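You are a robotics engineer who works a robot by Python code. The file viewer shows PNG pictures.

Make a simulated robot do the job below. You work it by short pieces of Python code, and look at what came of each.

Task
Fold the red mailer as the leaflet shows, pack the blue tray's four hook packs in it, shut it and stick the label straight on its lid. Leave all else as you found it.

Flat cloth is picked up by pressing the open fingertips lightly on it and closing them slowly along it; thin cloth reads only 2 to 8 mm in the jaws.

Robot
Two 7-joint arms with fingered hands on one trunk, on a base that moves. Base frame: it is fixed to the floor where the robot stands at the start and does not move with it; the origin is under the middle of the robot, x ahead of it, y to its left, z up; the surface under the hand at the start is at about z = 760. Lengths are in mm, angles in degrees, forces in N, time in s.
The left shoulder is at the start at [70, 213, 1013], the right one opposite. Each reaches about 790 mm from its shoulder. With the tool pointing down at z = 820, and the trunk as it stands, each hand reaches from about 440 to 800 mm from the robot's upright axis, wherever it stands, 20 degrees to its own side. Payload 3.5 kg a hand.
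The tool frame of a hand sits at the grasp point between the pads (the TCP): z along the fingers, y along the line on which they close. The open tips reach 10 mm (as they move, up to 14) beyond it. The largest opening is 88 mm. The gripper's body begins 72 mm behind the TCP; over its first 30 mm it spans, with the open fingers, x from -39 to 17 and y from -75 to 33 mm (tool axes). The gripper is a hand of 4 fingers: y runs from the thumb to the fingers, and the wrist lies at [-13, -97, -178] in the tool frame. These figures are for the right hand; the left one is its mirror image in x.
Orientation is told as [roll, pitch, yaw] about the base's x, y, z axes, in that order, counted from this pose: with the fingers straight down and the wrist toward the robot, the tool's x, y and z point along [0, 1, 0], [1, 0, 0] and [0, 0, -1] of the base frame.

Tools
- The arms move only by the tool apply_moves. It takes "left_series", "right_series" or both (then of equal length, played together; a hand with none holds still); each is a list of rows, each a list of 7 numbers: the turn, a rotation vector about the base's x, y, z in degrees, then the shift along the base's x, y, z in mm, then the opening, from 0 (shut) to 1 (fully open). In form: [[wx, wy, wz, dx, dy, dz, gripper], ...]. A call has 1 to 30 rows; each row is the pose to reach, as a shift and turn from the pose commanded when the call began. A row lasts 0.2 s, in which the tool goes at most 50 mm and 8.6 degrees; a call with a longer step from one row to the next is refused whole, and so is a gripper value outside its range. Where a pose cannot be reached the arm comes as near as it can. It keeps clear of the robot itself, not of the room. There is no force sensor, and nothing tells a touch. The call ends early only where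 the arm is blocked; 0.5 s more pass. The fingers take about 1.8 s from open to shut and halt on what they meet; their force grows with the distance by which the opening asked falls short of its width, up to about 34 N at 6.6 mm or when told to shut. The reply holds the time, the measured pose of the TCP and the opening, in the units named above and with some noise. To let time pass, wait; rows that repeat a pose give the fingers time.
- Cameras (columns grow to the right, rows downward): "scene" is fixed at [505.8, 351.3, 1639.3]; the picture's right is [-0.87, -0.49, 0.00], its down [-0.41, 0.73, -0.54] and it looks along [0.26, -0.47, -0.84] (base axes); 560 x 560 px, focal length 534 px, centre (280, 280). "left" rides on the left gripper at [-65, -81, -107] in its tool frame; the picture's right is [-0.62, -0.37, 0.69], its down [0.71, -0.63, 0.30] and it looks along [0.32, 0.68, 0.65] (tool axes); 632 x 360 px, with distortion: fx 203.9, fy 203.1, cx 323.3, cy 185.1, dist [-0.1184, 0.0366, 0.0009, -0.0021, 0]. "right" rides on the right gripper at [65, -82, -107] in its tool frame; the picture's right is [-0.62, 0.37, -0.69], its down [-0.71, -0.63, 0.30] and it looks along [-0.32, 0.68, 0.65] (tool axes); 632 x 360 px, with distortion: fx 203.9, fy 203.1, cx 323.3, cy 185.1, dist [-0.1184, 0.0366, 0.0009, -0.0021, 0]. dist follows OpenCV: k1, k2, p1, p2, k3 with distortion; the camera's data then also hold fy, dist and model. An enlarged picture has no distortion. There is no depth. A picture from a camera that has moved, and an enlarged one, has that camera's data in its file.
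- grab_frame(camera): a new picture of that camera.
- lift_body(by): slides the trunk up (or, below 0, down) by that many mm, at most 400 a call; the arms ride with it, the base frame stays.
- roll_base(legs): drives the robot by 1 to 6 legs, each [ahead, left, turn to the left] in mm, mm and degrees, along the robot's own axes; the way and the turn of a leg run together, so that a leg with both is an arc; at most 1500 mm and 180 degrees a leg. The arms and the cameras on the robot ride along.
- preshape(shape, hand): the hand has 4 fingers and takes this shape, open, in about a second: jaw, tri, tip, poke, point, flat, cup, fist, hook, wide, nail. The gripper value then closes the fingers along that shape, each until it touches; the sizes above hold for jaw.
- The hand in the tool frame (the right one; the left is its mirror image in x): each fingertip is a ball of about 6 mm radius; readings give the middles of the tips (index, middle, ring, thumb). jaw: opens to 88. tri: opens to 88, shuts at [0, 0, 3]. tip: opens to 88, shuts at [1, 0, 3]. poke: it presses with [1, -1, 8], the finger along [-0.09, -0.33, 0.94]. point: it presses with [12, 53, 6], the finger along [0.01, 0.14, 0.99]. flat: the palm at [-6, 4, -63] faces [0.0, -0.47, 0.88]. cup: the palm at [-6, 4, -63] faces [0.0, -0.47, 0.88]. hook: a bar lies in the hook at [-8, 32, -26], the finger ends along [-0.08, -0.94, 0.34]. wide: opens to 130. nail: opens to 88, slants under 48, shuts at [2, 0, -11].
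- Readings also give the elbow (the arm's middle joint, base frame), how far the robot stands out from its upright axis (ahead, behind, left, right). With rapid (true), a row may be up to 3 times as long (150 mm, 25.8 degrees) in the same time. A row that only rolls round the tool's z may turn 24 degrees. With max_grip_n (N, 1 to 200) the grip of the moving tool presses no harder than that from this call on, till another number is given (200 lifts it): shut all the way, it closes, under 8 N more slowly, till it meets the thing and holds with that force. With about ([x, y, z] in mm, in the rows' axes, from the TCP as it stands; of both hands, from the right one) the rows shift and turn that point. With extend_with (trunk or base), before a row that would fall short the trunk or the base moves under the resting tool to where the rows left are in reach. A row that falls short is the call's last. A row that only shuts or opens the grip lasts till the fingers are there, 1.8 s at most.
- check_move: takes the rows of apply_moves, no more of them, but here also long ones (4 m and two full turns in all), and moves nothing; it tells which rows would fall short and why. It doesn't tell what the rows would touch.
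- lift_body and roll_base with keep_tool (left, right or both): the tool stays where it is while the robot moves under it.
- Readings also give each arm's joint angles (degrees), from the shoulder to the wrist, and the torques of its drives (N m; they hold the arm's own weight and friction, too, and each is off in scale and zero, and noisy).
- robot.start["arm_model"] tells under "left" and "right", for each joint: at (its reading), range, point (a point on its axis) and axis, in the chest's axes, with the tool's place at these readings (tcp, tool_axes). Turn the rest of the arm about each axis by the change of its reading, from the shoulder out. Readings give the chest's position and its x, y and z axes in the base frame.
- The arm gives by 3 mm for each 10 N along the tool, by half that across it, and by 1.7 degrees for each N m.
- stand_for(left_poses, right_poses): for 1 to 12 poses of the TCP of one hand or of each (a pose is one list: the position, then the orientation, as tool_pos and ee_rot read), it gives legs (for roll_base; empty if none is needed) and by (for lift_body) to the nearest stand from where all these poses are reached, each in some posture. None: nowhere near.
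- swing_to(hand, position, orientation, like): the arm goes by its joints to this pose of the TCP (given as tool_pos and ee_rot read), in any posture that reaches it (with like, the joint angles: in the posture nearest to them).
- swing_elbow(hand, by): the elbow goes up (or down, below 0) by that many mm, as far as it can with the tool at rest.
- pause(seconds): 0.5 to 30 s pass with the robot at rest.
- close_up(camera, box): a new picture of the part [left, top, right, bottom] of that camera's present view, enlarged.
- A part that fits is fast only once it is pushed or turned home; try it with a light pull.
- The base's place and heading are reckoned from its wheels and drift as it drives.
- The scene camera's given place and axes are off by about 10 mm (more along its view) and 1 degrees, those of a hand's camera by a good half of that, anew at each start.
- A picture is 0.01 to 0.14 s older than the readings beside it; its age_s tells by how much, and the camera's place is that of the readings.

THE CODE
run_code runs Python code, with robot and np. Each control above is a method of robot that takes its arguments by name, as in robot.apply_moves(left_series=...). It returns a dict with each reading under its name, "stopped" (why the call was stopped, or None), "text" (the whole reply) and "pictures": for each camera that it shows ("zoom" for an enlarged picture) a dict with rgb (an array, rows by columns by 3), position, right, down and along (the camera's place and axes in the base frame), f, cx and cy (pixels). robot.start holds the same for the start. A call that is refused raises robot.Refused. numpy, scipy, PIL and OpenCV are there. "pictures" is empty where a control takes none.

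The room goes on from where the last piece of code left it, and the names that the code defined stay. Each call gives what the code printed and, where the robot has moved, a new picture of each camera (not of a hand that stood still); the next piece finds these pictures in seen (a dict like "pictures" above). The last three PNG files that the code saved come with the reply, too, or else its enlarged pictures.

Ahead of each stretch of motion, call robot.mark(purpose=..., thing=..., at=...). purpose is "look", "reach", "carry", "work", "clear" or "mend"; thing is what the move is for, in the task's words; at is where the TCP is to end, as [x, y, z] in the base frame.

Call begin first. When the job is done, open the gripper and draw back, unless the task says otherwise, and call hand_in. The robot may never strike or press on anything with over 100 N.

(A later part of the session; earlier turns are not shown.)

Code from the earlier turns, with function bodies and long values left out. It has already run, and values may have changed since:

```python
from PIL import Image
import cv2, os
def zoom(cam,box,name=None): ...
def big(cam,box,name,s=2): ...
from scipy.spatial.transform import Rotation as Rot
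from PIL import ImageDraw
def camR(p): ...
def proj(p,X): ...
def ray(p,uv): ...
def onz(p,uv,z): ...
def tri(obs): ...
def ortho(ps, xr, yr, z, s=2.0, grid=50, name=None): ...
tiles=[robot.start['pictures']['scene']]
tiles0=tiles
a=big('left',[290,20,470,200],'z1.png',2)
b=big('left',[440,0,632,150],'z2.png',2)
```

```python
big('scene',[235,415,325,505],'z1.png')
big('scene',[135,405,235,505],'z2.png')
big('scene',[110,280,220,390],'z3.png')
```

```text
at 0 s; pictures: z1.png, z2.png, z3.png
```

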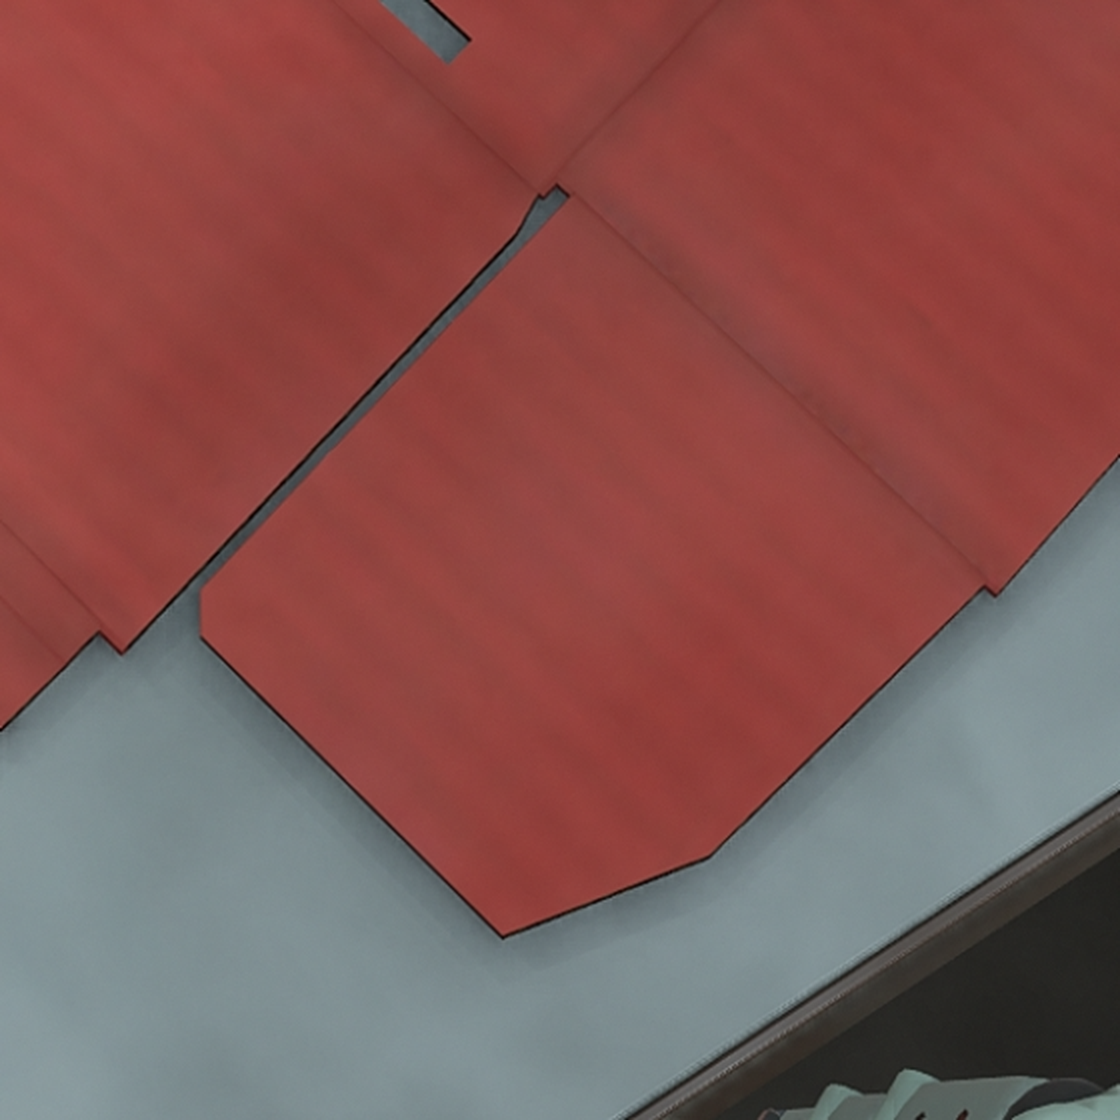

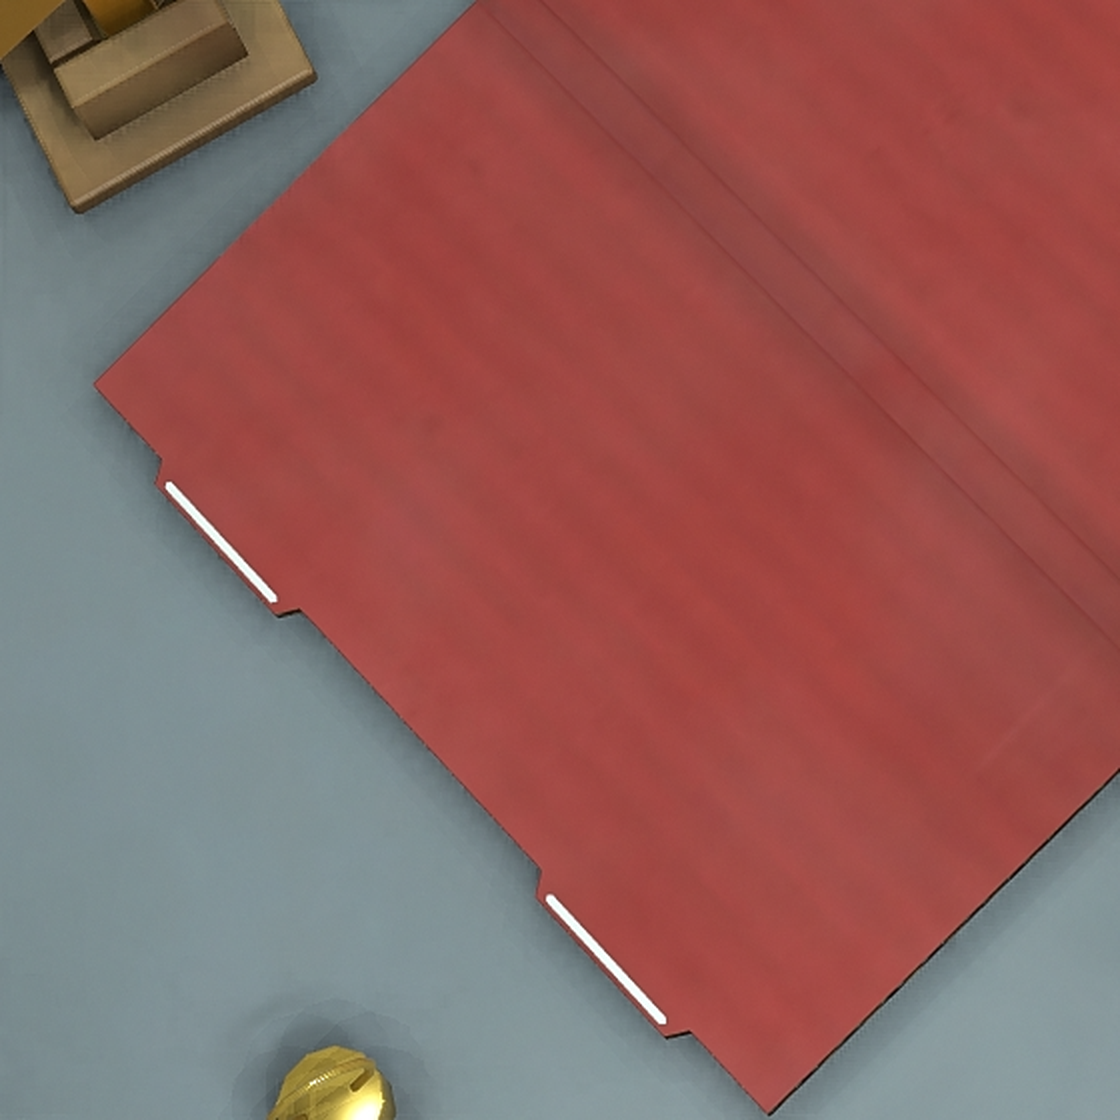

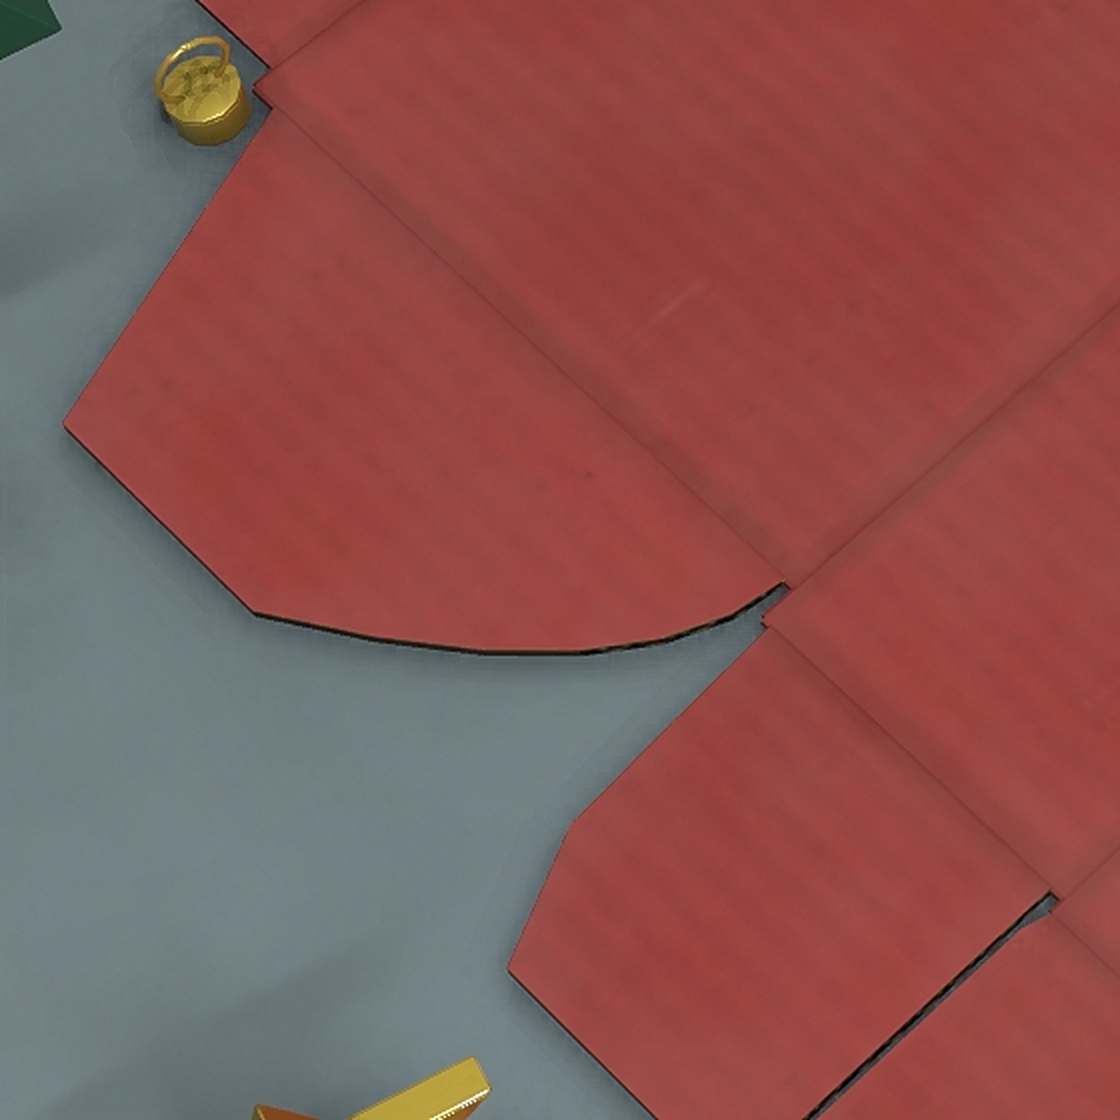

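```python
def tilesof(cam,boxes):
    return [zoom(cam,b) for b in boxes]
TL=tilesof('left',[[x,y,x+140,y+80] for x in (290,390,492) for y in (0,50,100)])
TR=tilesof('right',[[x,y,x+140,y+80] for x in (0,100,200) for y in (0,55,110,165)])
TS=tilesof('scene',[[x,y,x+110,y+110] for x in (110,210,310) for y in (200,300,400)])
oL=ortho(TL,(480,1100),(-320,300),762,s=2,name='oL.png',grid=0)
oR=ortho(TR,(480,1100),(-320,300),762,s=2,name='oR.png',grid=0)
oS=ortho(TS,(480,1100),(-320,300),762,s=2,grid=0)
def redmask(im):
    a=np.asarray(im).astype(float); return ((a[...,0]>1.5*a[...,1])&(a[...,0]>1.5*a[...,2])&(a[...,0]>60)).astype(np.uint8)
base=np.asarray(oS).copy()
for im,c in ((oL,(0,255,0)),(oR,(0,255,255))):
    cs,_=cv2.findContours(redmask(im),cv2.RETR_LIST,cv2.CHAIN_APPROX_NONE)
    cv2.drawContours(base,[k for k in cs if len(k)>40],-1,c,1)
Image.fromarray(base).save('o3.png')
```

```text
at 0 s; pictures: oL.png, oR.png, o3.png
```

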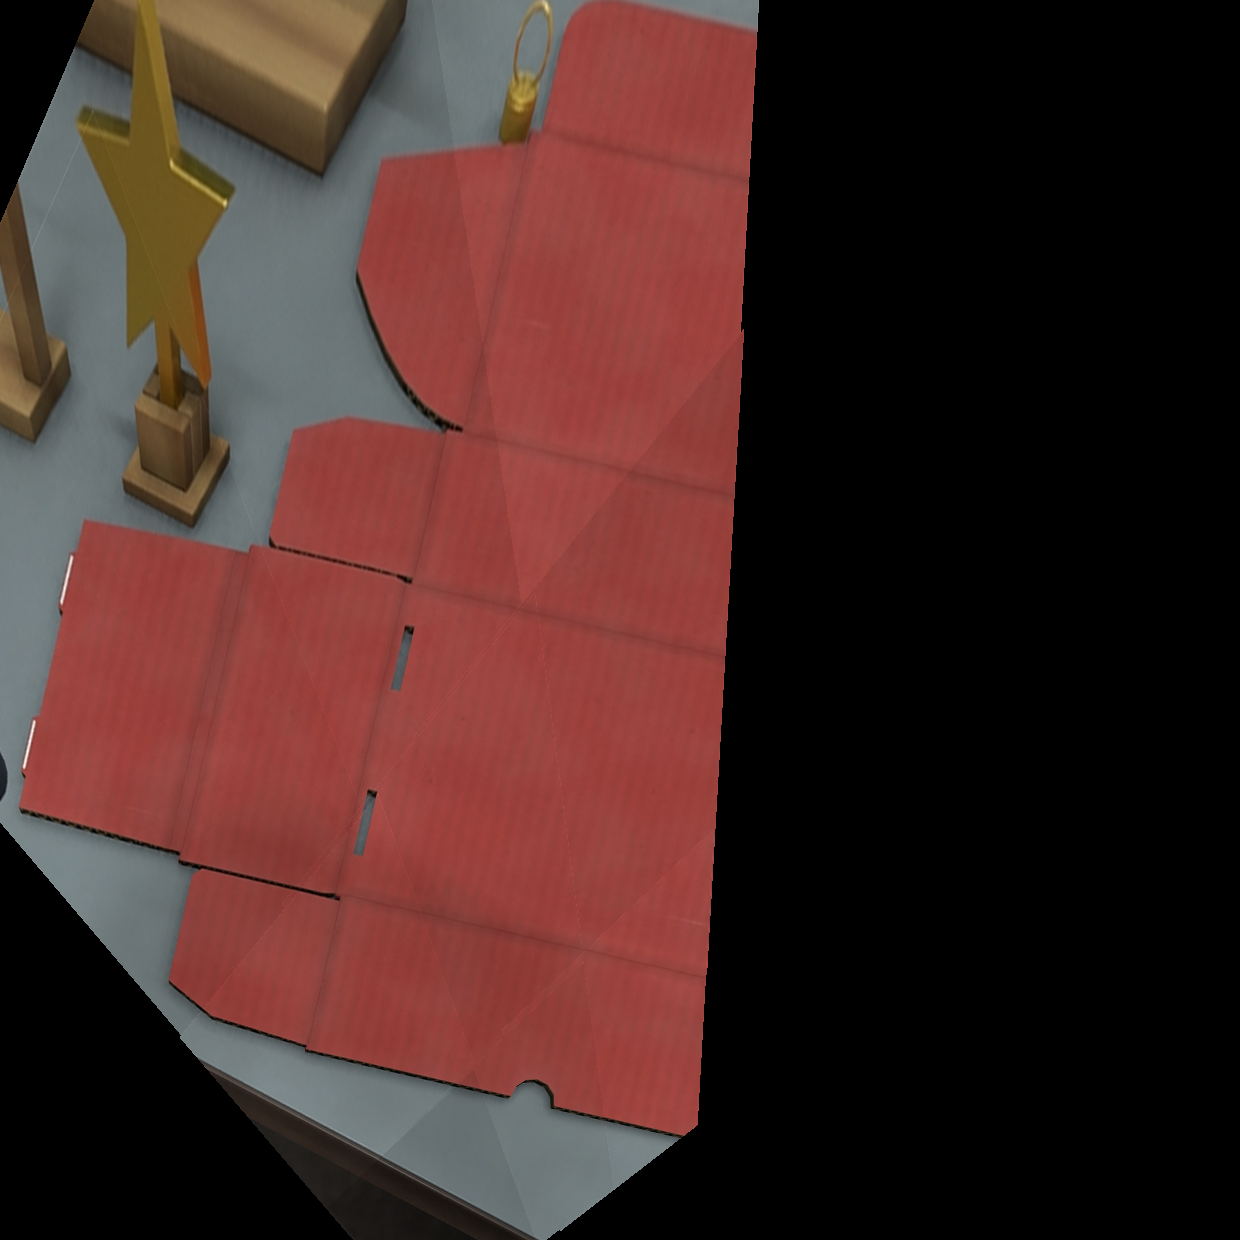

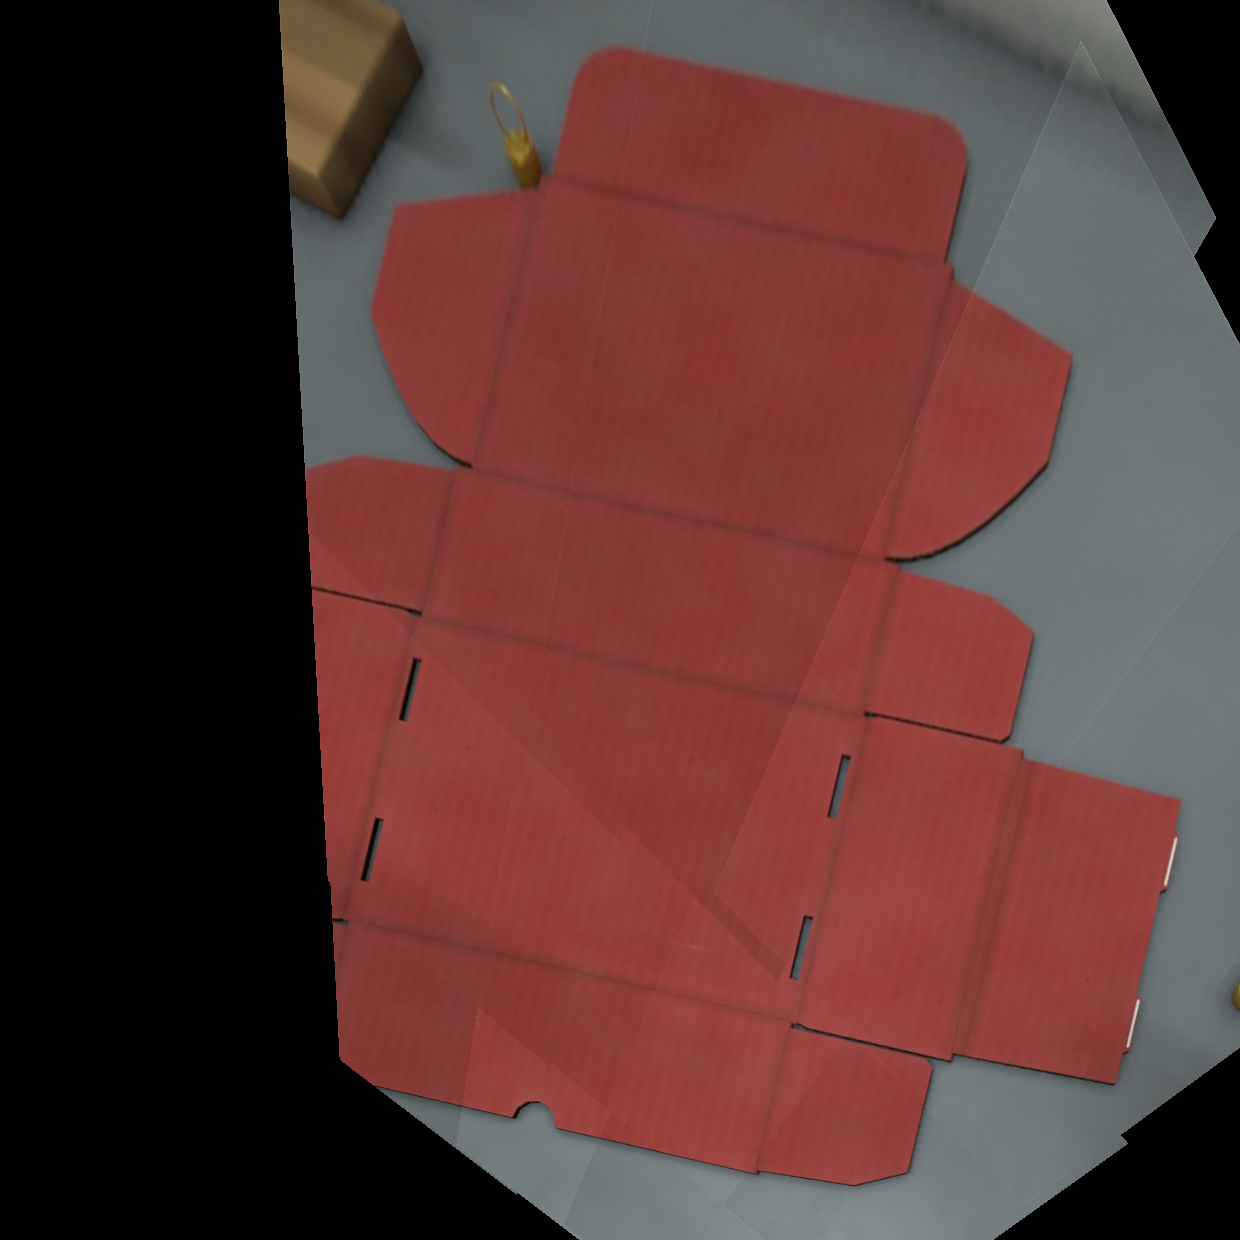

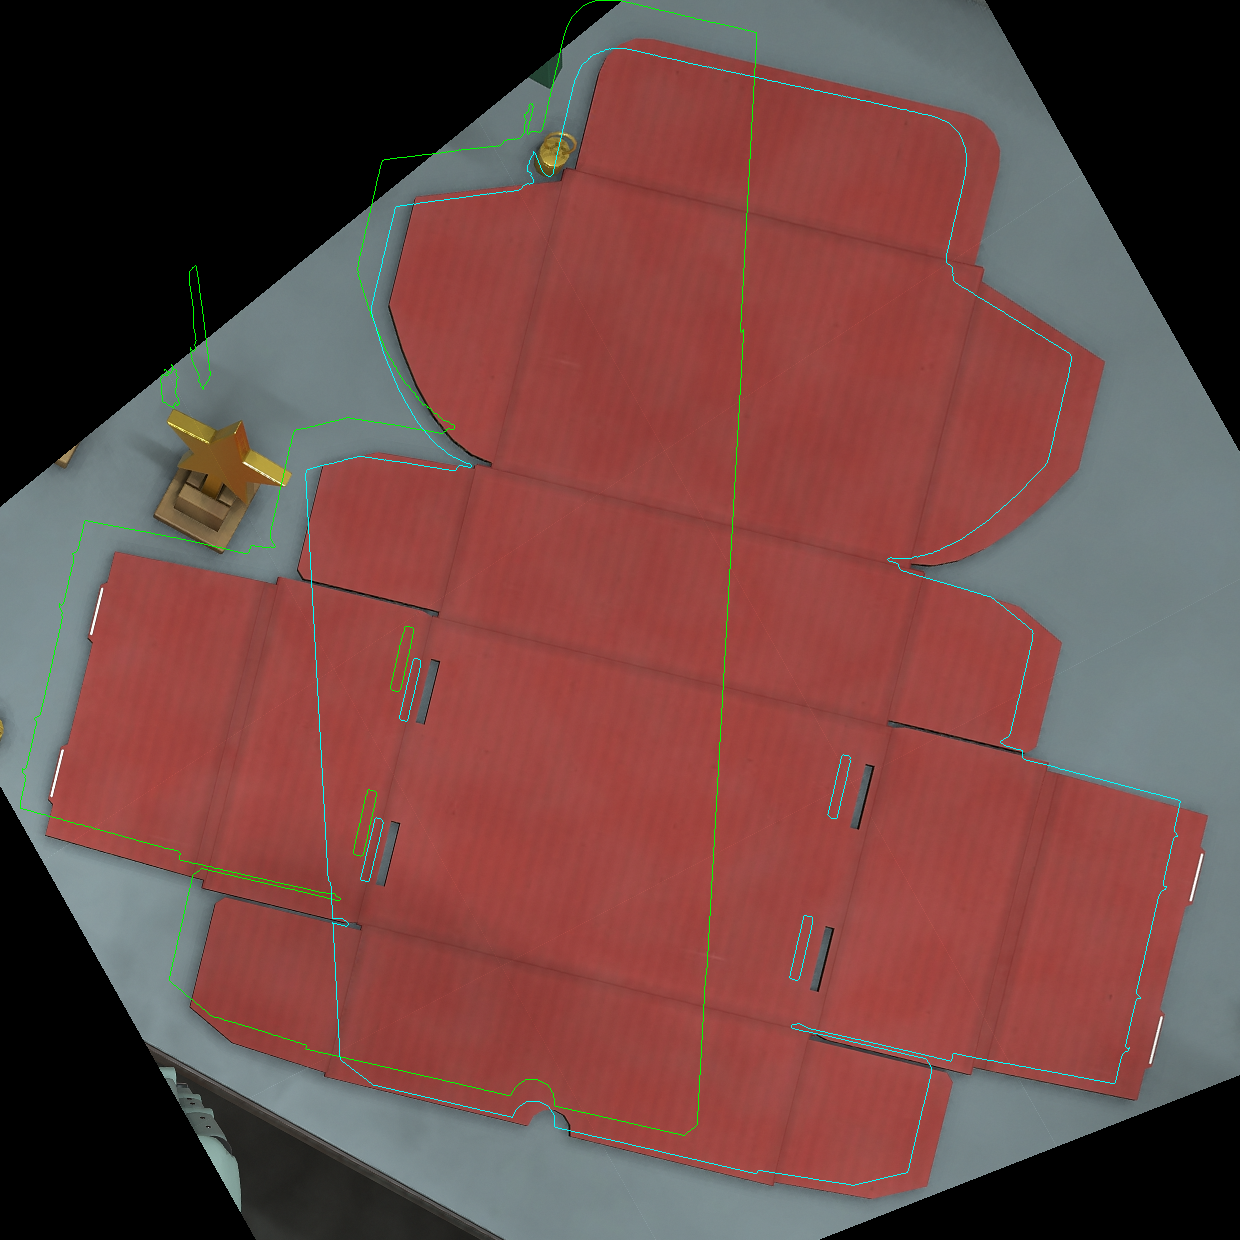

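```python
from scipy.optimize import least_squares
try:
    from skimage import measure
    print('skimage')
except Exception as e: print(e)
S4={k:ortho(T,(480,1100),(-320,300),762,s=6,grid=0) for k,T in (('S',TS),('L',TL),('R',TR))}
def redness(im):
    a=cv2.GaussianBlur(np.asarray(im).astype(np.float32),(0,0),1.0); return a[...,0]-0.5*(a[...,1]+a[...,2])
CT={}
for k,im in S4.items():
    r=redness(im); th=0.45*np.median(r[r>50])
    cs,_=cv2.findContours((r>th).astype(np.uint8),cv2.RETR_LIST,cv2.CHAIN_APPROX_NONE)
    CT[k]=[c[:,0,:].astype(float)+0.5 for c in cs if len(c)>100]
def corner(k,uv,n0=8,n1=50):
    p=np.array(uv)*3.
    best=min(((np.linalg.norm(c-p,axis=1).min(),i) for i,c in enumerate(CT[k])))
    c=CT[k][best[1]]; i0=np.linalg.norm(c-p,axis=1).argmin()
    A=np.zeros((2,2));b=np.zeros(2)
    for sg in (1,-1):
        q=c[(i0+sg*np.arange(n0,n1))%len(c)]; m=q.mean(0); n=np.linalg.svd(q-m)[2][1]
        A+=np.outer(n,n); b+=n*(n@m)
    return np.linalg.solve(A,b)
def hole(k,uv):
    p=np.array(uv)*3.
    c=min(CT[k],key=lambda c:np.linalg.norm(c.mean(0)-p)); M=cv2.moments(c.astype(np.float32)); return np.array([M['m10'],M['m01']])/M['m00']
C={
'Lin_far':dict(S=(115,552),L=(85,520)),'Lin_near':dict(S=(46,834),L=(21,807)),
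'Lw_near':dict(S=(202,887),L=(180,860)),'Lw_far':dict(S=(278,577),L=(251,545)),
'FLe_a':dict(S=(191,1006),L=(170,981)),'FLe_b':dict(S=(232,1042),L=(212,1016)),
'F_l':dict(S=(325,1076),L=(306,1048)),'N_l':dict(S=(528,1125),L=(511,1095),R=(513,1116)),'N_r':dict(S=(569,1136),L=(553,1106),R=(556,1127)),
'F_r':dict(S=(773,1185),R=(758,1173)),'FRe_b':dict(S=(874,1198),R=(854,1185)),'FRe_a':dict(S=(927,1186),R=(908,1172)),
'Rw_near':dict(S=(971,1074),R=(951,1060)),'Rw_far':dict(S=(1049,763),R=(1023,750)),'Rin_near':dict(S=(1137,1100),R=(1115,1083)),'Rin_far':dict(S=(1207,816),R=(1180,800)),
'BRe_a':dict(S=(1061,642),R=(1033,631)),'BRe_b':dict(S=(1019,606),R=(992,597)),
'Rg_near':dict(S=(1078,470),R=(1047,463)),'Rg_far':dict(S=(1104,362),R=(1072,355)),
'Lid_r':dict(S=(983,267),R=(953,266)),'Lid_l':dict(S=(565,168),L=(531,131),R=(541,176)),
'Lg_far':dict(S=(415,197),L=(382,159),R=(395,206)),'Lg_near':dict(S=(390,305),L=(358,269),R=(371,310)),
'BLe_b':dict(S=(378,452),L=(347,417),R=(360,456)),'BLe_a':dict(S=(323,465),L=(294,430))}
H={'sLf':dict(S=(428,691),L=(402,658),R=(410,689)),'sLn':dict(S=(388,853),L=(365,822),R=(372,850)),'sRf':dict(S=(862,796),R=(839,786)),'sRn':dict(S=(822,958),R=(801,948))}
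cams0={'S':TS[0],'L':TL[0],'R':TR[0]}
obs=[]
small={'Lw_near','Lw_far','F_l','F_r','Rw_near','Rw_far','Lid_r','Lid_l','N_l','N_r'}
for D,fn in ((C,corner),(H,hole)):
  for n,d in D.items():
    for k,uv in d.items():
        q=fn(k,uv,4,14) if n in small else fn(k,uv)
        if np.linalg.norm(q/3-uv)>3: print('off',n,k,q/3,uv); q=np.array(uv)*3.
        X=np.array([1100-q[1]/6,300-q[0]/6,762.]); p=cams0[k]
        dc=camR(p)@(X-p['position']); obs.append((n,k,dc/np.linalg.norm(dc),X))
names=list(C)+list(H)
def campose(k,v):
    p=cams0[k]; Rm=Rot.from_rotvec(np.radians(v[3:])).as_matrix()
    return p['position']+v[:3], camR(p)@Rm.T
def res(x):
    cv={k:x[6*i:6*i+6] for i,k in enumerate('SLR')}; P=x[18:].reshape(-1,3); r=[]
    ps={k:campose(k,cv[k]) for k in cv}
    for n,k,dc,X in obs:
        pos,Rm=ps[k]; d=Rm@(P[names.index(n)]-pos); L=np.linalg.norm(d)
        r+=list((d/L-dc)*L/(0.6 if n in small else 0.25))
    for k,(a,b) in dict(S=(7,0.6),L=(3.5,0.35),R=(3.5,0.35)).items(): r+=list(cv[k][:3]/a)+list(cv[k][3:]/b)
    zs=[P[names.index(n),2] for n in H]
    r+=[(z-np.mean(zs))/0.1 for z in zs]+[(np.mean(zs)-762)/3]
    return np.array(r)
x0=np.r_[np.zeros(18),np.array([np.mean([o[3] for o in obs if o[0]==n],0) for n in names]).ravel()]
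sol=least_squares(res,x0,loss='soft_l1')
print(sol.cost,sol.x[:18].reshape(3,6))
P0=dict(zip(names,sol.x[18:].reshape(-1,3)))
for n in names: print(n,P0[n])
```

```text
No module named 'skimage'
off F_l L [ 310.19 1049.58] (306, 1048)
off F_r R [ 749.15 1172.42] (758, 1173)
off Lid_l R [543.25 173.82] (541, 176)
7.749108666188598 [[ 6.44  0.08  0.75  0.51  0.12  0.66]
 [-4.59  0.19 -2.02 -0.09  0.02 -0.29]
 [ 1.8  -0.21 -0.17  0.32 -0.33  0.01]]
Lin_far [828.9  254.34 763.71]
Lin_near [687.44 287.25 763.8 ]
Lw_near [661.99 208.8  763.05]
Lw_far [817.28 172.54 763.27]
FLe_a [602.53 214.14 763.41]
FLe_b [584.92 193.   763.52]
F_l [568.42 146.47 764.44]
N_l [545.09  45.58 763.38]
N_r [540.01  24.37 763.55]
F_r [517.24 -76.75 761.04]
FRe_b [ 510.71 -125.36  763.46]
FRe_a [ 517.22 -152.39  763.5 ]
Rw_near [ 572.79 -174.01  762.86]
Rw_far [ 728.15 -209.75  763.83]
Rin_near [ 561.17 -255.73  763.3 ]
Rin_far [ 702.59 -288.6   763.82]
BRe_a [ 787.66 -215.37  763.91]
BRe_b [ 805.14 -194.07  764.11]
Rg_near [ 873.81 -222.5   763.18]
Rg_far [ 926.98 -234.71  763.91]
Lid_r [ 973.56 -174.59  763.34]
Lid_l [1021.11   32.72  763.45]
Lg_far [1006.61  106.92  763.37]
Lg_near [953.3  119.35 763.26]
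BLe_b [879.56 124.16 763.42]
BLe_a [872.88 151.25 763.63]
sLf [760.57  98.   763.4 ]
sLn [679.74 116.82 763.41]
sRf [ 710.44 -118.04  763.41]
sRn [629.64 -99.16 763.41]
at 0 s; pictures: none, as the robot has not moved
```

```python
big('scene',[425,175,525,275],'z1.png')
big('right',[245,135,425,315],'z2.png')
big('scene',[270,330,560,560],'z3.png')
```

```text
at 0 s; pictures: z1.png, z2.png, z3.png
```

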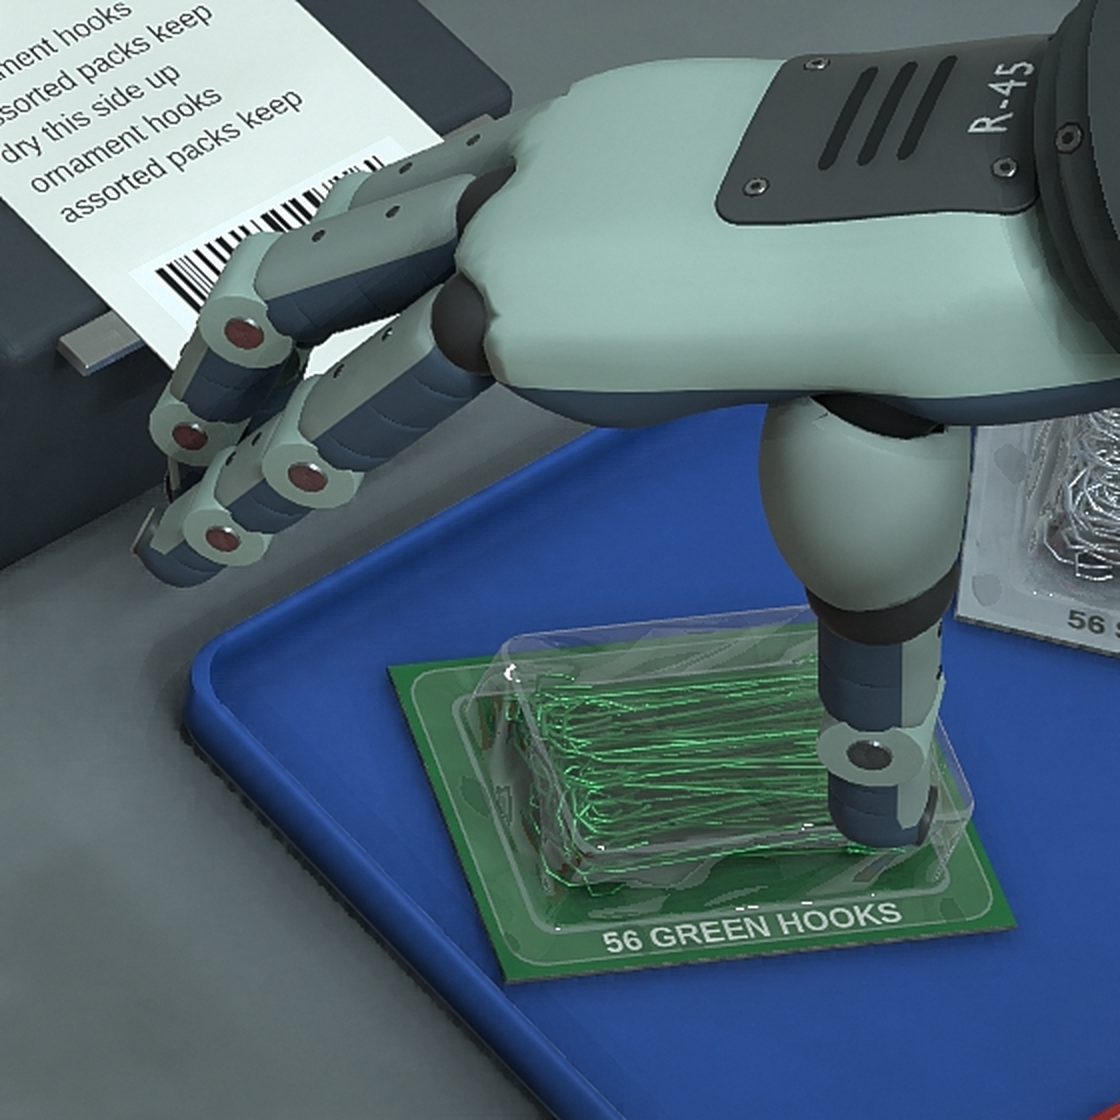

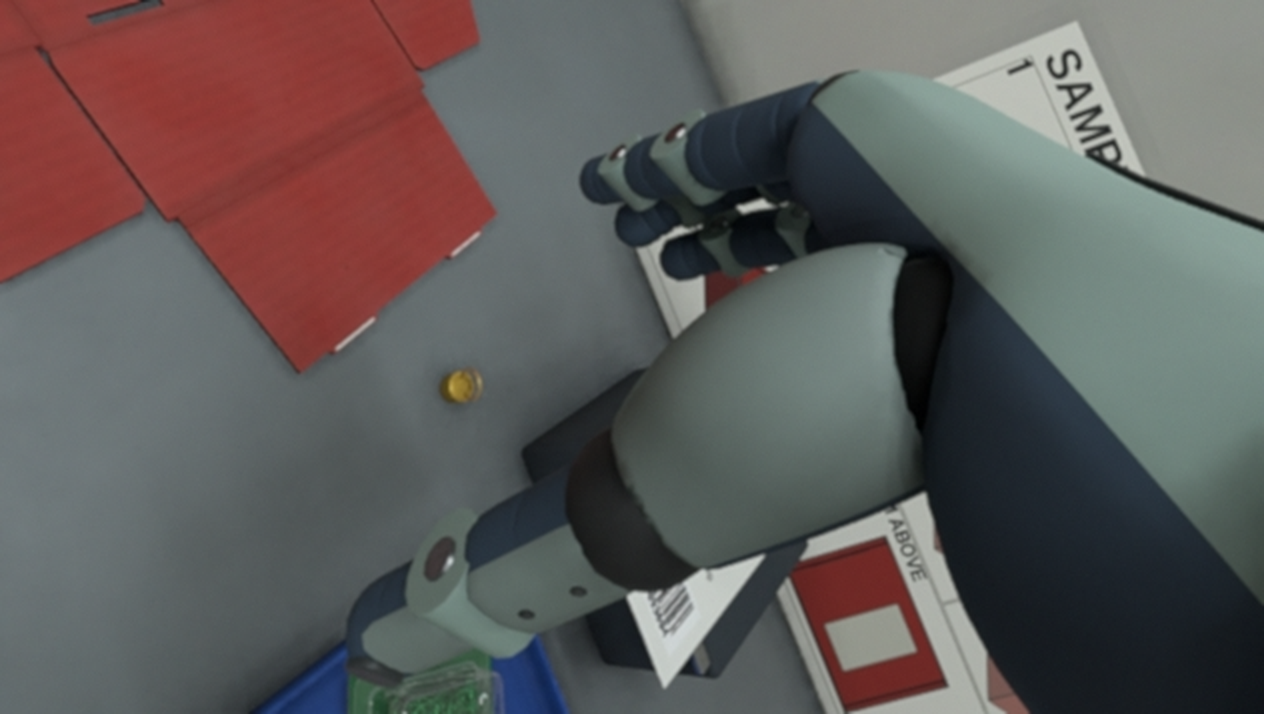

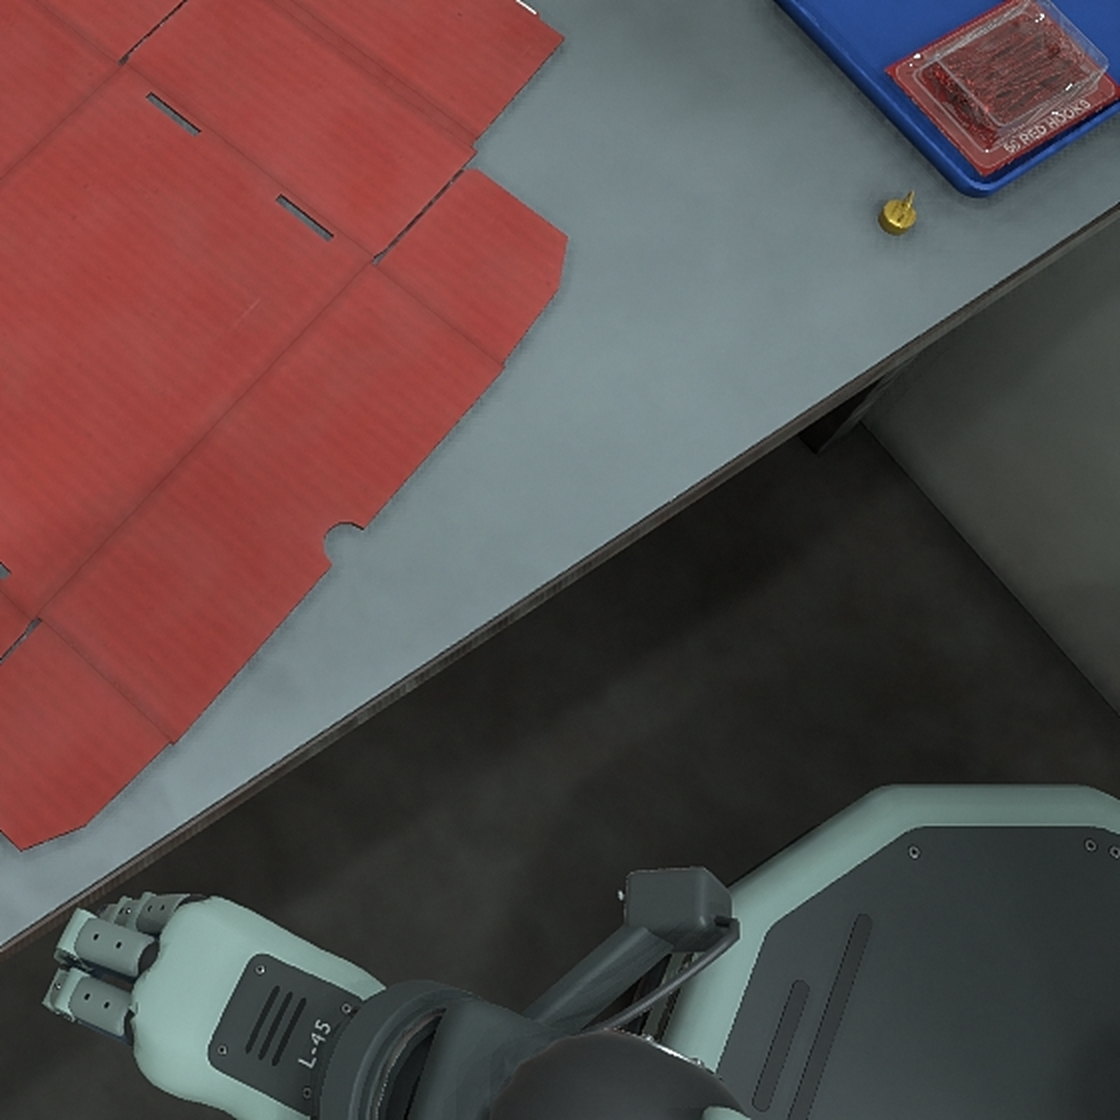

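```python
R0=np.array([[0,1,0],[1,0,0],[0,0,-1.]]).T
def Rof(e): return Rot.from_euler('xyz',e,degrees=True).as_matrix()@R0
def eof(Rm): return Rot.from_matrix(Rm@R0.T).as_euler('xyz',degrees=True)
def rv(v): return Rot.from_rotvec(np.radians(np.asarray(v,float))).as_matrix()
def Rz(a): return rv([0,0,a])
def Ry(a): return rv([0,a,0])
def Rx(a): return rv([a,0,0])
# corrections: scene in base axes, hand cameras in their own axes (shift, turn)
CORR={'scene':sol.x[:6].copy()}
for k,n,i in (('L','left',1),('R','right',2)):
    v=sol.x[6*i:6*i+6]; Rm=camR(cams0[k]); CORR[n]=np.r_[Rm@v[:3],Rm@v[3:]]
def fix(p,cam):
    q=dict(p); q['cam']=cam; raw=p.get('raw') or {k:np.array(p[k],float) for k in ('position','right','down','along')}; q['raw']=raw
    Rm=camR(raw); U,_,Vt=np.linalg.svd(Rm); Rm=U@Vt; v=CORR[cam]
    if cam=='scene': pos=raw['position']+v[:3]; R2=Rm@rv(v[3:]).T
    else: pos=raw['position']+Rm.T@v[:3]; R2=Rm@rv(Rm.T@v[3:]).T
    q['position']=pos; q['right'],q['down'],q['along']=R2; return q
def zoom(cam,box,name=None):
    p=fix(robot.close_up(camera=cam,box=[int(b) for b in box])['pictures']['zoom'],cam)
    if name: Image.fromarray(p['rgb']).save(name)
    return p
def frame(cam): return fix(robot.grab_frame(camera=cam)['pictures'][cam],cam)
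ZT=762.0
O=np.mean([P0[n] for n in H],0); O[2]=ZT
dv=(P0['sLf']+P0['sLn']-P0['sRf']-P0['sRn']); YAW=np.degrees(np.arctan2(dv[1],dv[0]))-90
print(O,YAW)
def B(u,v=None,w=None):
    a=np.asarray(u,float) if v is None else np.array([u,v,w],float)
    return O+a@Rz(YAW).T
def Bi(X): return (np.asarray(X,float)-O)@Rz(YAW)
def orthoB(ps,ur,vr,w,s=2.0,grid=20,name=None,lab=2):
    W=int((vr[1]-vr[0])*s); Hh=int((ur[1]-ur[0])*s)
    jj,ii=np.meshgrid(np.arange(W),np.arange(Hh))
    X=B(np.stack([ur[1]-(ii+.5)/s,vr[1]-(jj+.5)/s,np.full(ii.shape,w,float)],-1))
    out=np.zeros((Hh,W,3),np.uint8)
    for p in ps:
        uv=proj(p,X).astype(np.float32)-0.5; h,w_=p['rgb'].shape[:2]
        m=(uv[...,0]>=0)&(uv[...,0]<=w_-1)&(uv[...,1]>=0)&(uv[...,1]<=h-1)
        im=cv2.remap(np.ascontiguousarray(p['rgb']),uv[...,0],uv[...,1],cv2.INTER_CUBIC); out[m]=im[m]
    im=Image.fromarray(out); d=ImageDraw.Draw(im)
    if grid:
        for x in np.arange(np.ceil(ur[0]/grid)*grid,ur[1],grid):
            if x%(grid*lab)==0: d.text((2,(ur[1]-x)*s-5),str(int(x)),fill=(255,255,0))
            for y in np.arange(np.ceil(vr[0]/grid)*grid,vr[1],grid):
                cx,cy=(vr[1]-y)*s,(ur[1]-x)*s
                d.line([(cx-2,cy),(cx+2,cy)],fill=(255,255,0)); d.line([(cx,cy-2),(cx,cy+2)],fill=(255,255,0))
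        for y in np.arange(np.ceil(vr[0]/grid)*grid,vr[1],grid):
            if y%(grid*lab)==0: d.text(((vr[1]-y)*s-8,2),str(int(y)),fill=(255,255,0))
    if name: im.save(name)
    return im
for n in names: print(n,Bi(P0[n]))
TSf=[fix(p,'scene') for p in TS]; T0f=[fix(p,'scene') for p in tiles0]
orthoB(T0f+TSf,(-200,420),(-340,340),1.4,s=2,name='o1.png')
orthoB(T0f+TSf,(-100,260),(40,300),1.4,s=4,grid=10,name='o2.png')
orthoB(T0f,(-400,200),(-800,-200),1.4,s=2,name='o3.png')
sc=T0f[0]
for z in (200,250,300,760,900,1013): print(z,onz(sc,(500,475),z),onz(sc,(470,495),z),onz(sc,(559,559),z))
```

```text
[695.1   -0.59 762.  ] -13.061432242158489
Lin_far [ 72.73 278.58   1.71]
Lin_near [-72.52 278.67   1.8 ]
Lw_near [-79.58 196.49   1.05]
Lw_far [ 79.9  196.26   1.27]
FLe_a [-138.7   188.26    1.41]
FLe_b [-151.08  163.68    1.52]
F_l [-156.64  114.63    2.44]
N_l [-156.56   11.08    1.38]
N_r [-156.72  -10.73    1.55]
F_r [-156.05 -114.38   -0.96]
FRe_b [-151.42 -163.21    1.46]
FRe_a [-138.98 -188.07    1.5 ]
Rw_near [ -79.96 -196.57    0.86]
Rw_far [  79.46 -196.27    1.83]
Rin_near [ -72.81 -278.8     1.3 ]
Rin_far [  72.39 -278.86    1.82]
BRe_a [ 138.71 -188.3     1.91]
BRe_b [ 150.92 -163.6     2.11]
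Rg_near [ 224.24 -175.78    1.18]
Rg_far [ 278.79 -175.66    1.91]
Lid_r [ 310.58 -106.56    1.34]
Lid_l [310.04 106.13   1.45]
Lg_far [279.15 175.13   1.37]
Lg_near [224.41 175.19   1.26]
BLe_b [151.49 163.22   1.42]
BLe_a [138.86 188.09   1.63]
sLf [ 41.5  110.84   1.4 ]
sLn [-41.5  110.9    1.41]
sRf [  41.49 -110.94    1.41]
sRn [ -41.49 -110.81    1.41]
200 [ 176.07 -197.16  200.  ] [ 226.77 -111.5   200.  ] [ -6.37 -79.44 200.  ]
250 [ 187.75 -178.12  250.  ] [236.69 -95.43 250.  ] [ 11.63 -64.48 250.  ]
300 [ 199.42 -159.07  300.  ] [246.6  -79.36 300.  ] [ 29.64 -49.52 300.  ]
760 [306.8   16.15 760.  ] [337.79  68.5  760.  ] [195.3  88.1 760. ]
900 [339.48  69.48 900.  ] [365.54 113.5  900.  ] [245.72 129.98 900.  ]
1013 [ 365.86  112.52 1013.  ] [ 387.94  149.83 1013.  ] [ 286.42  163.79 1013.  ]
at 0 s; pictures: o1.png, o2.png, o3.png
```

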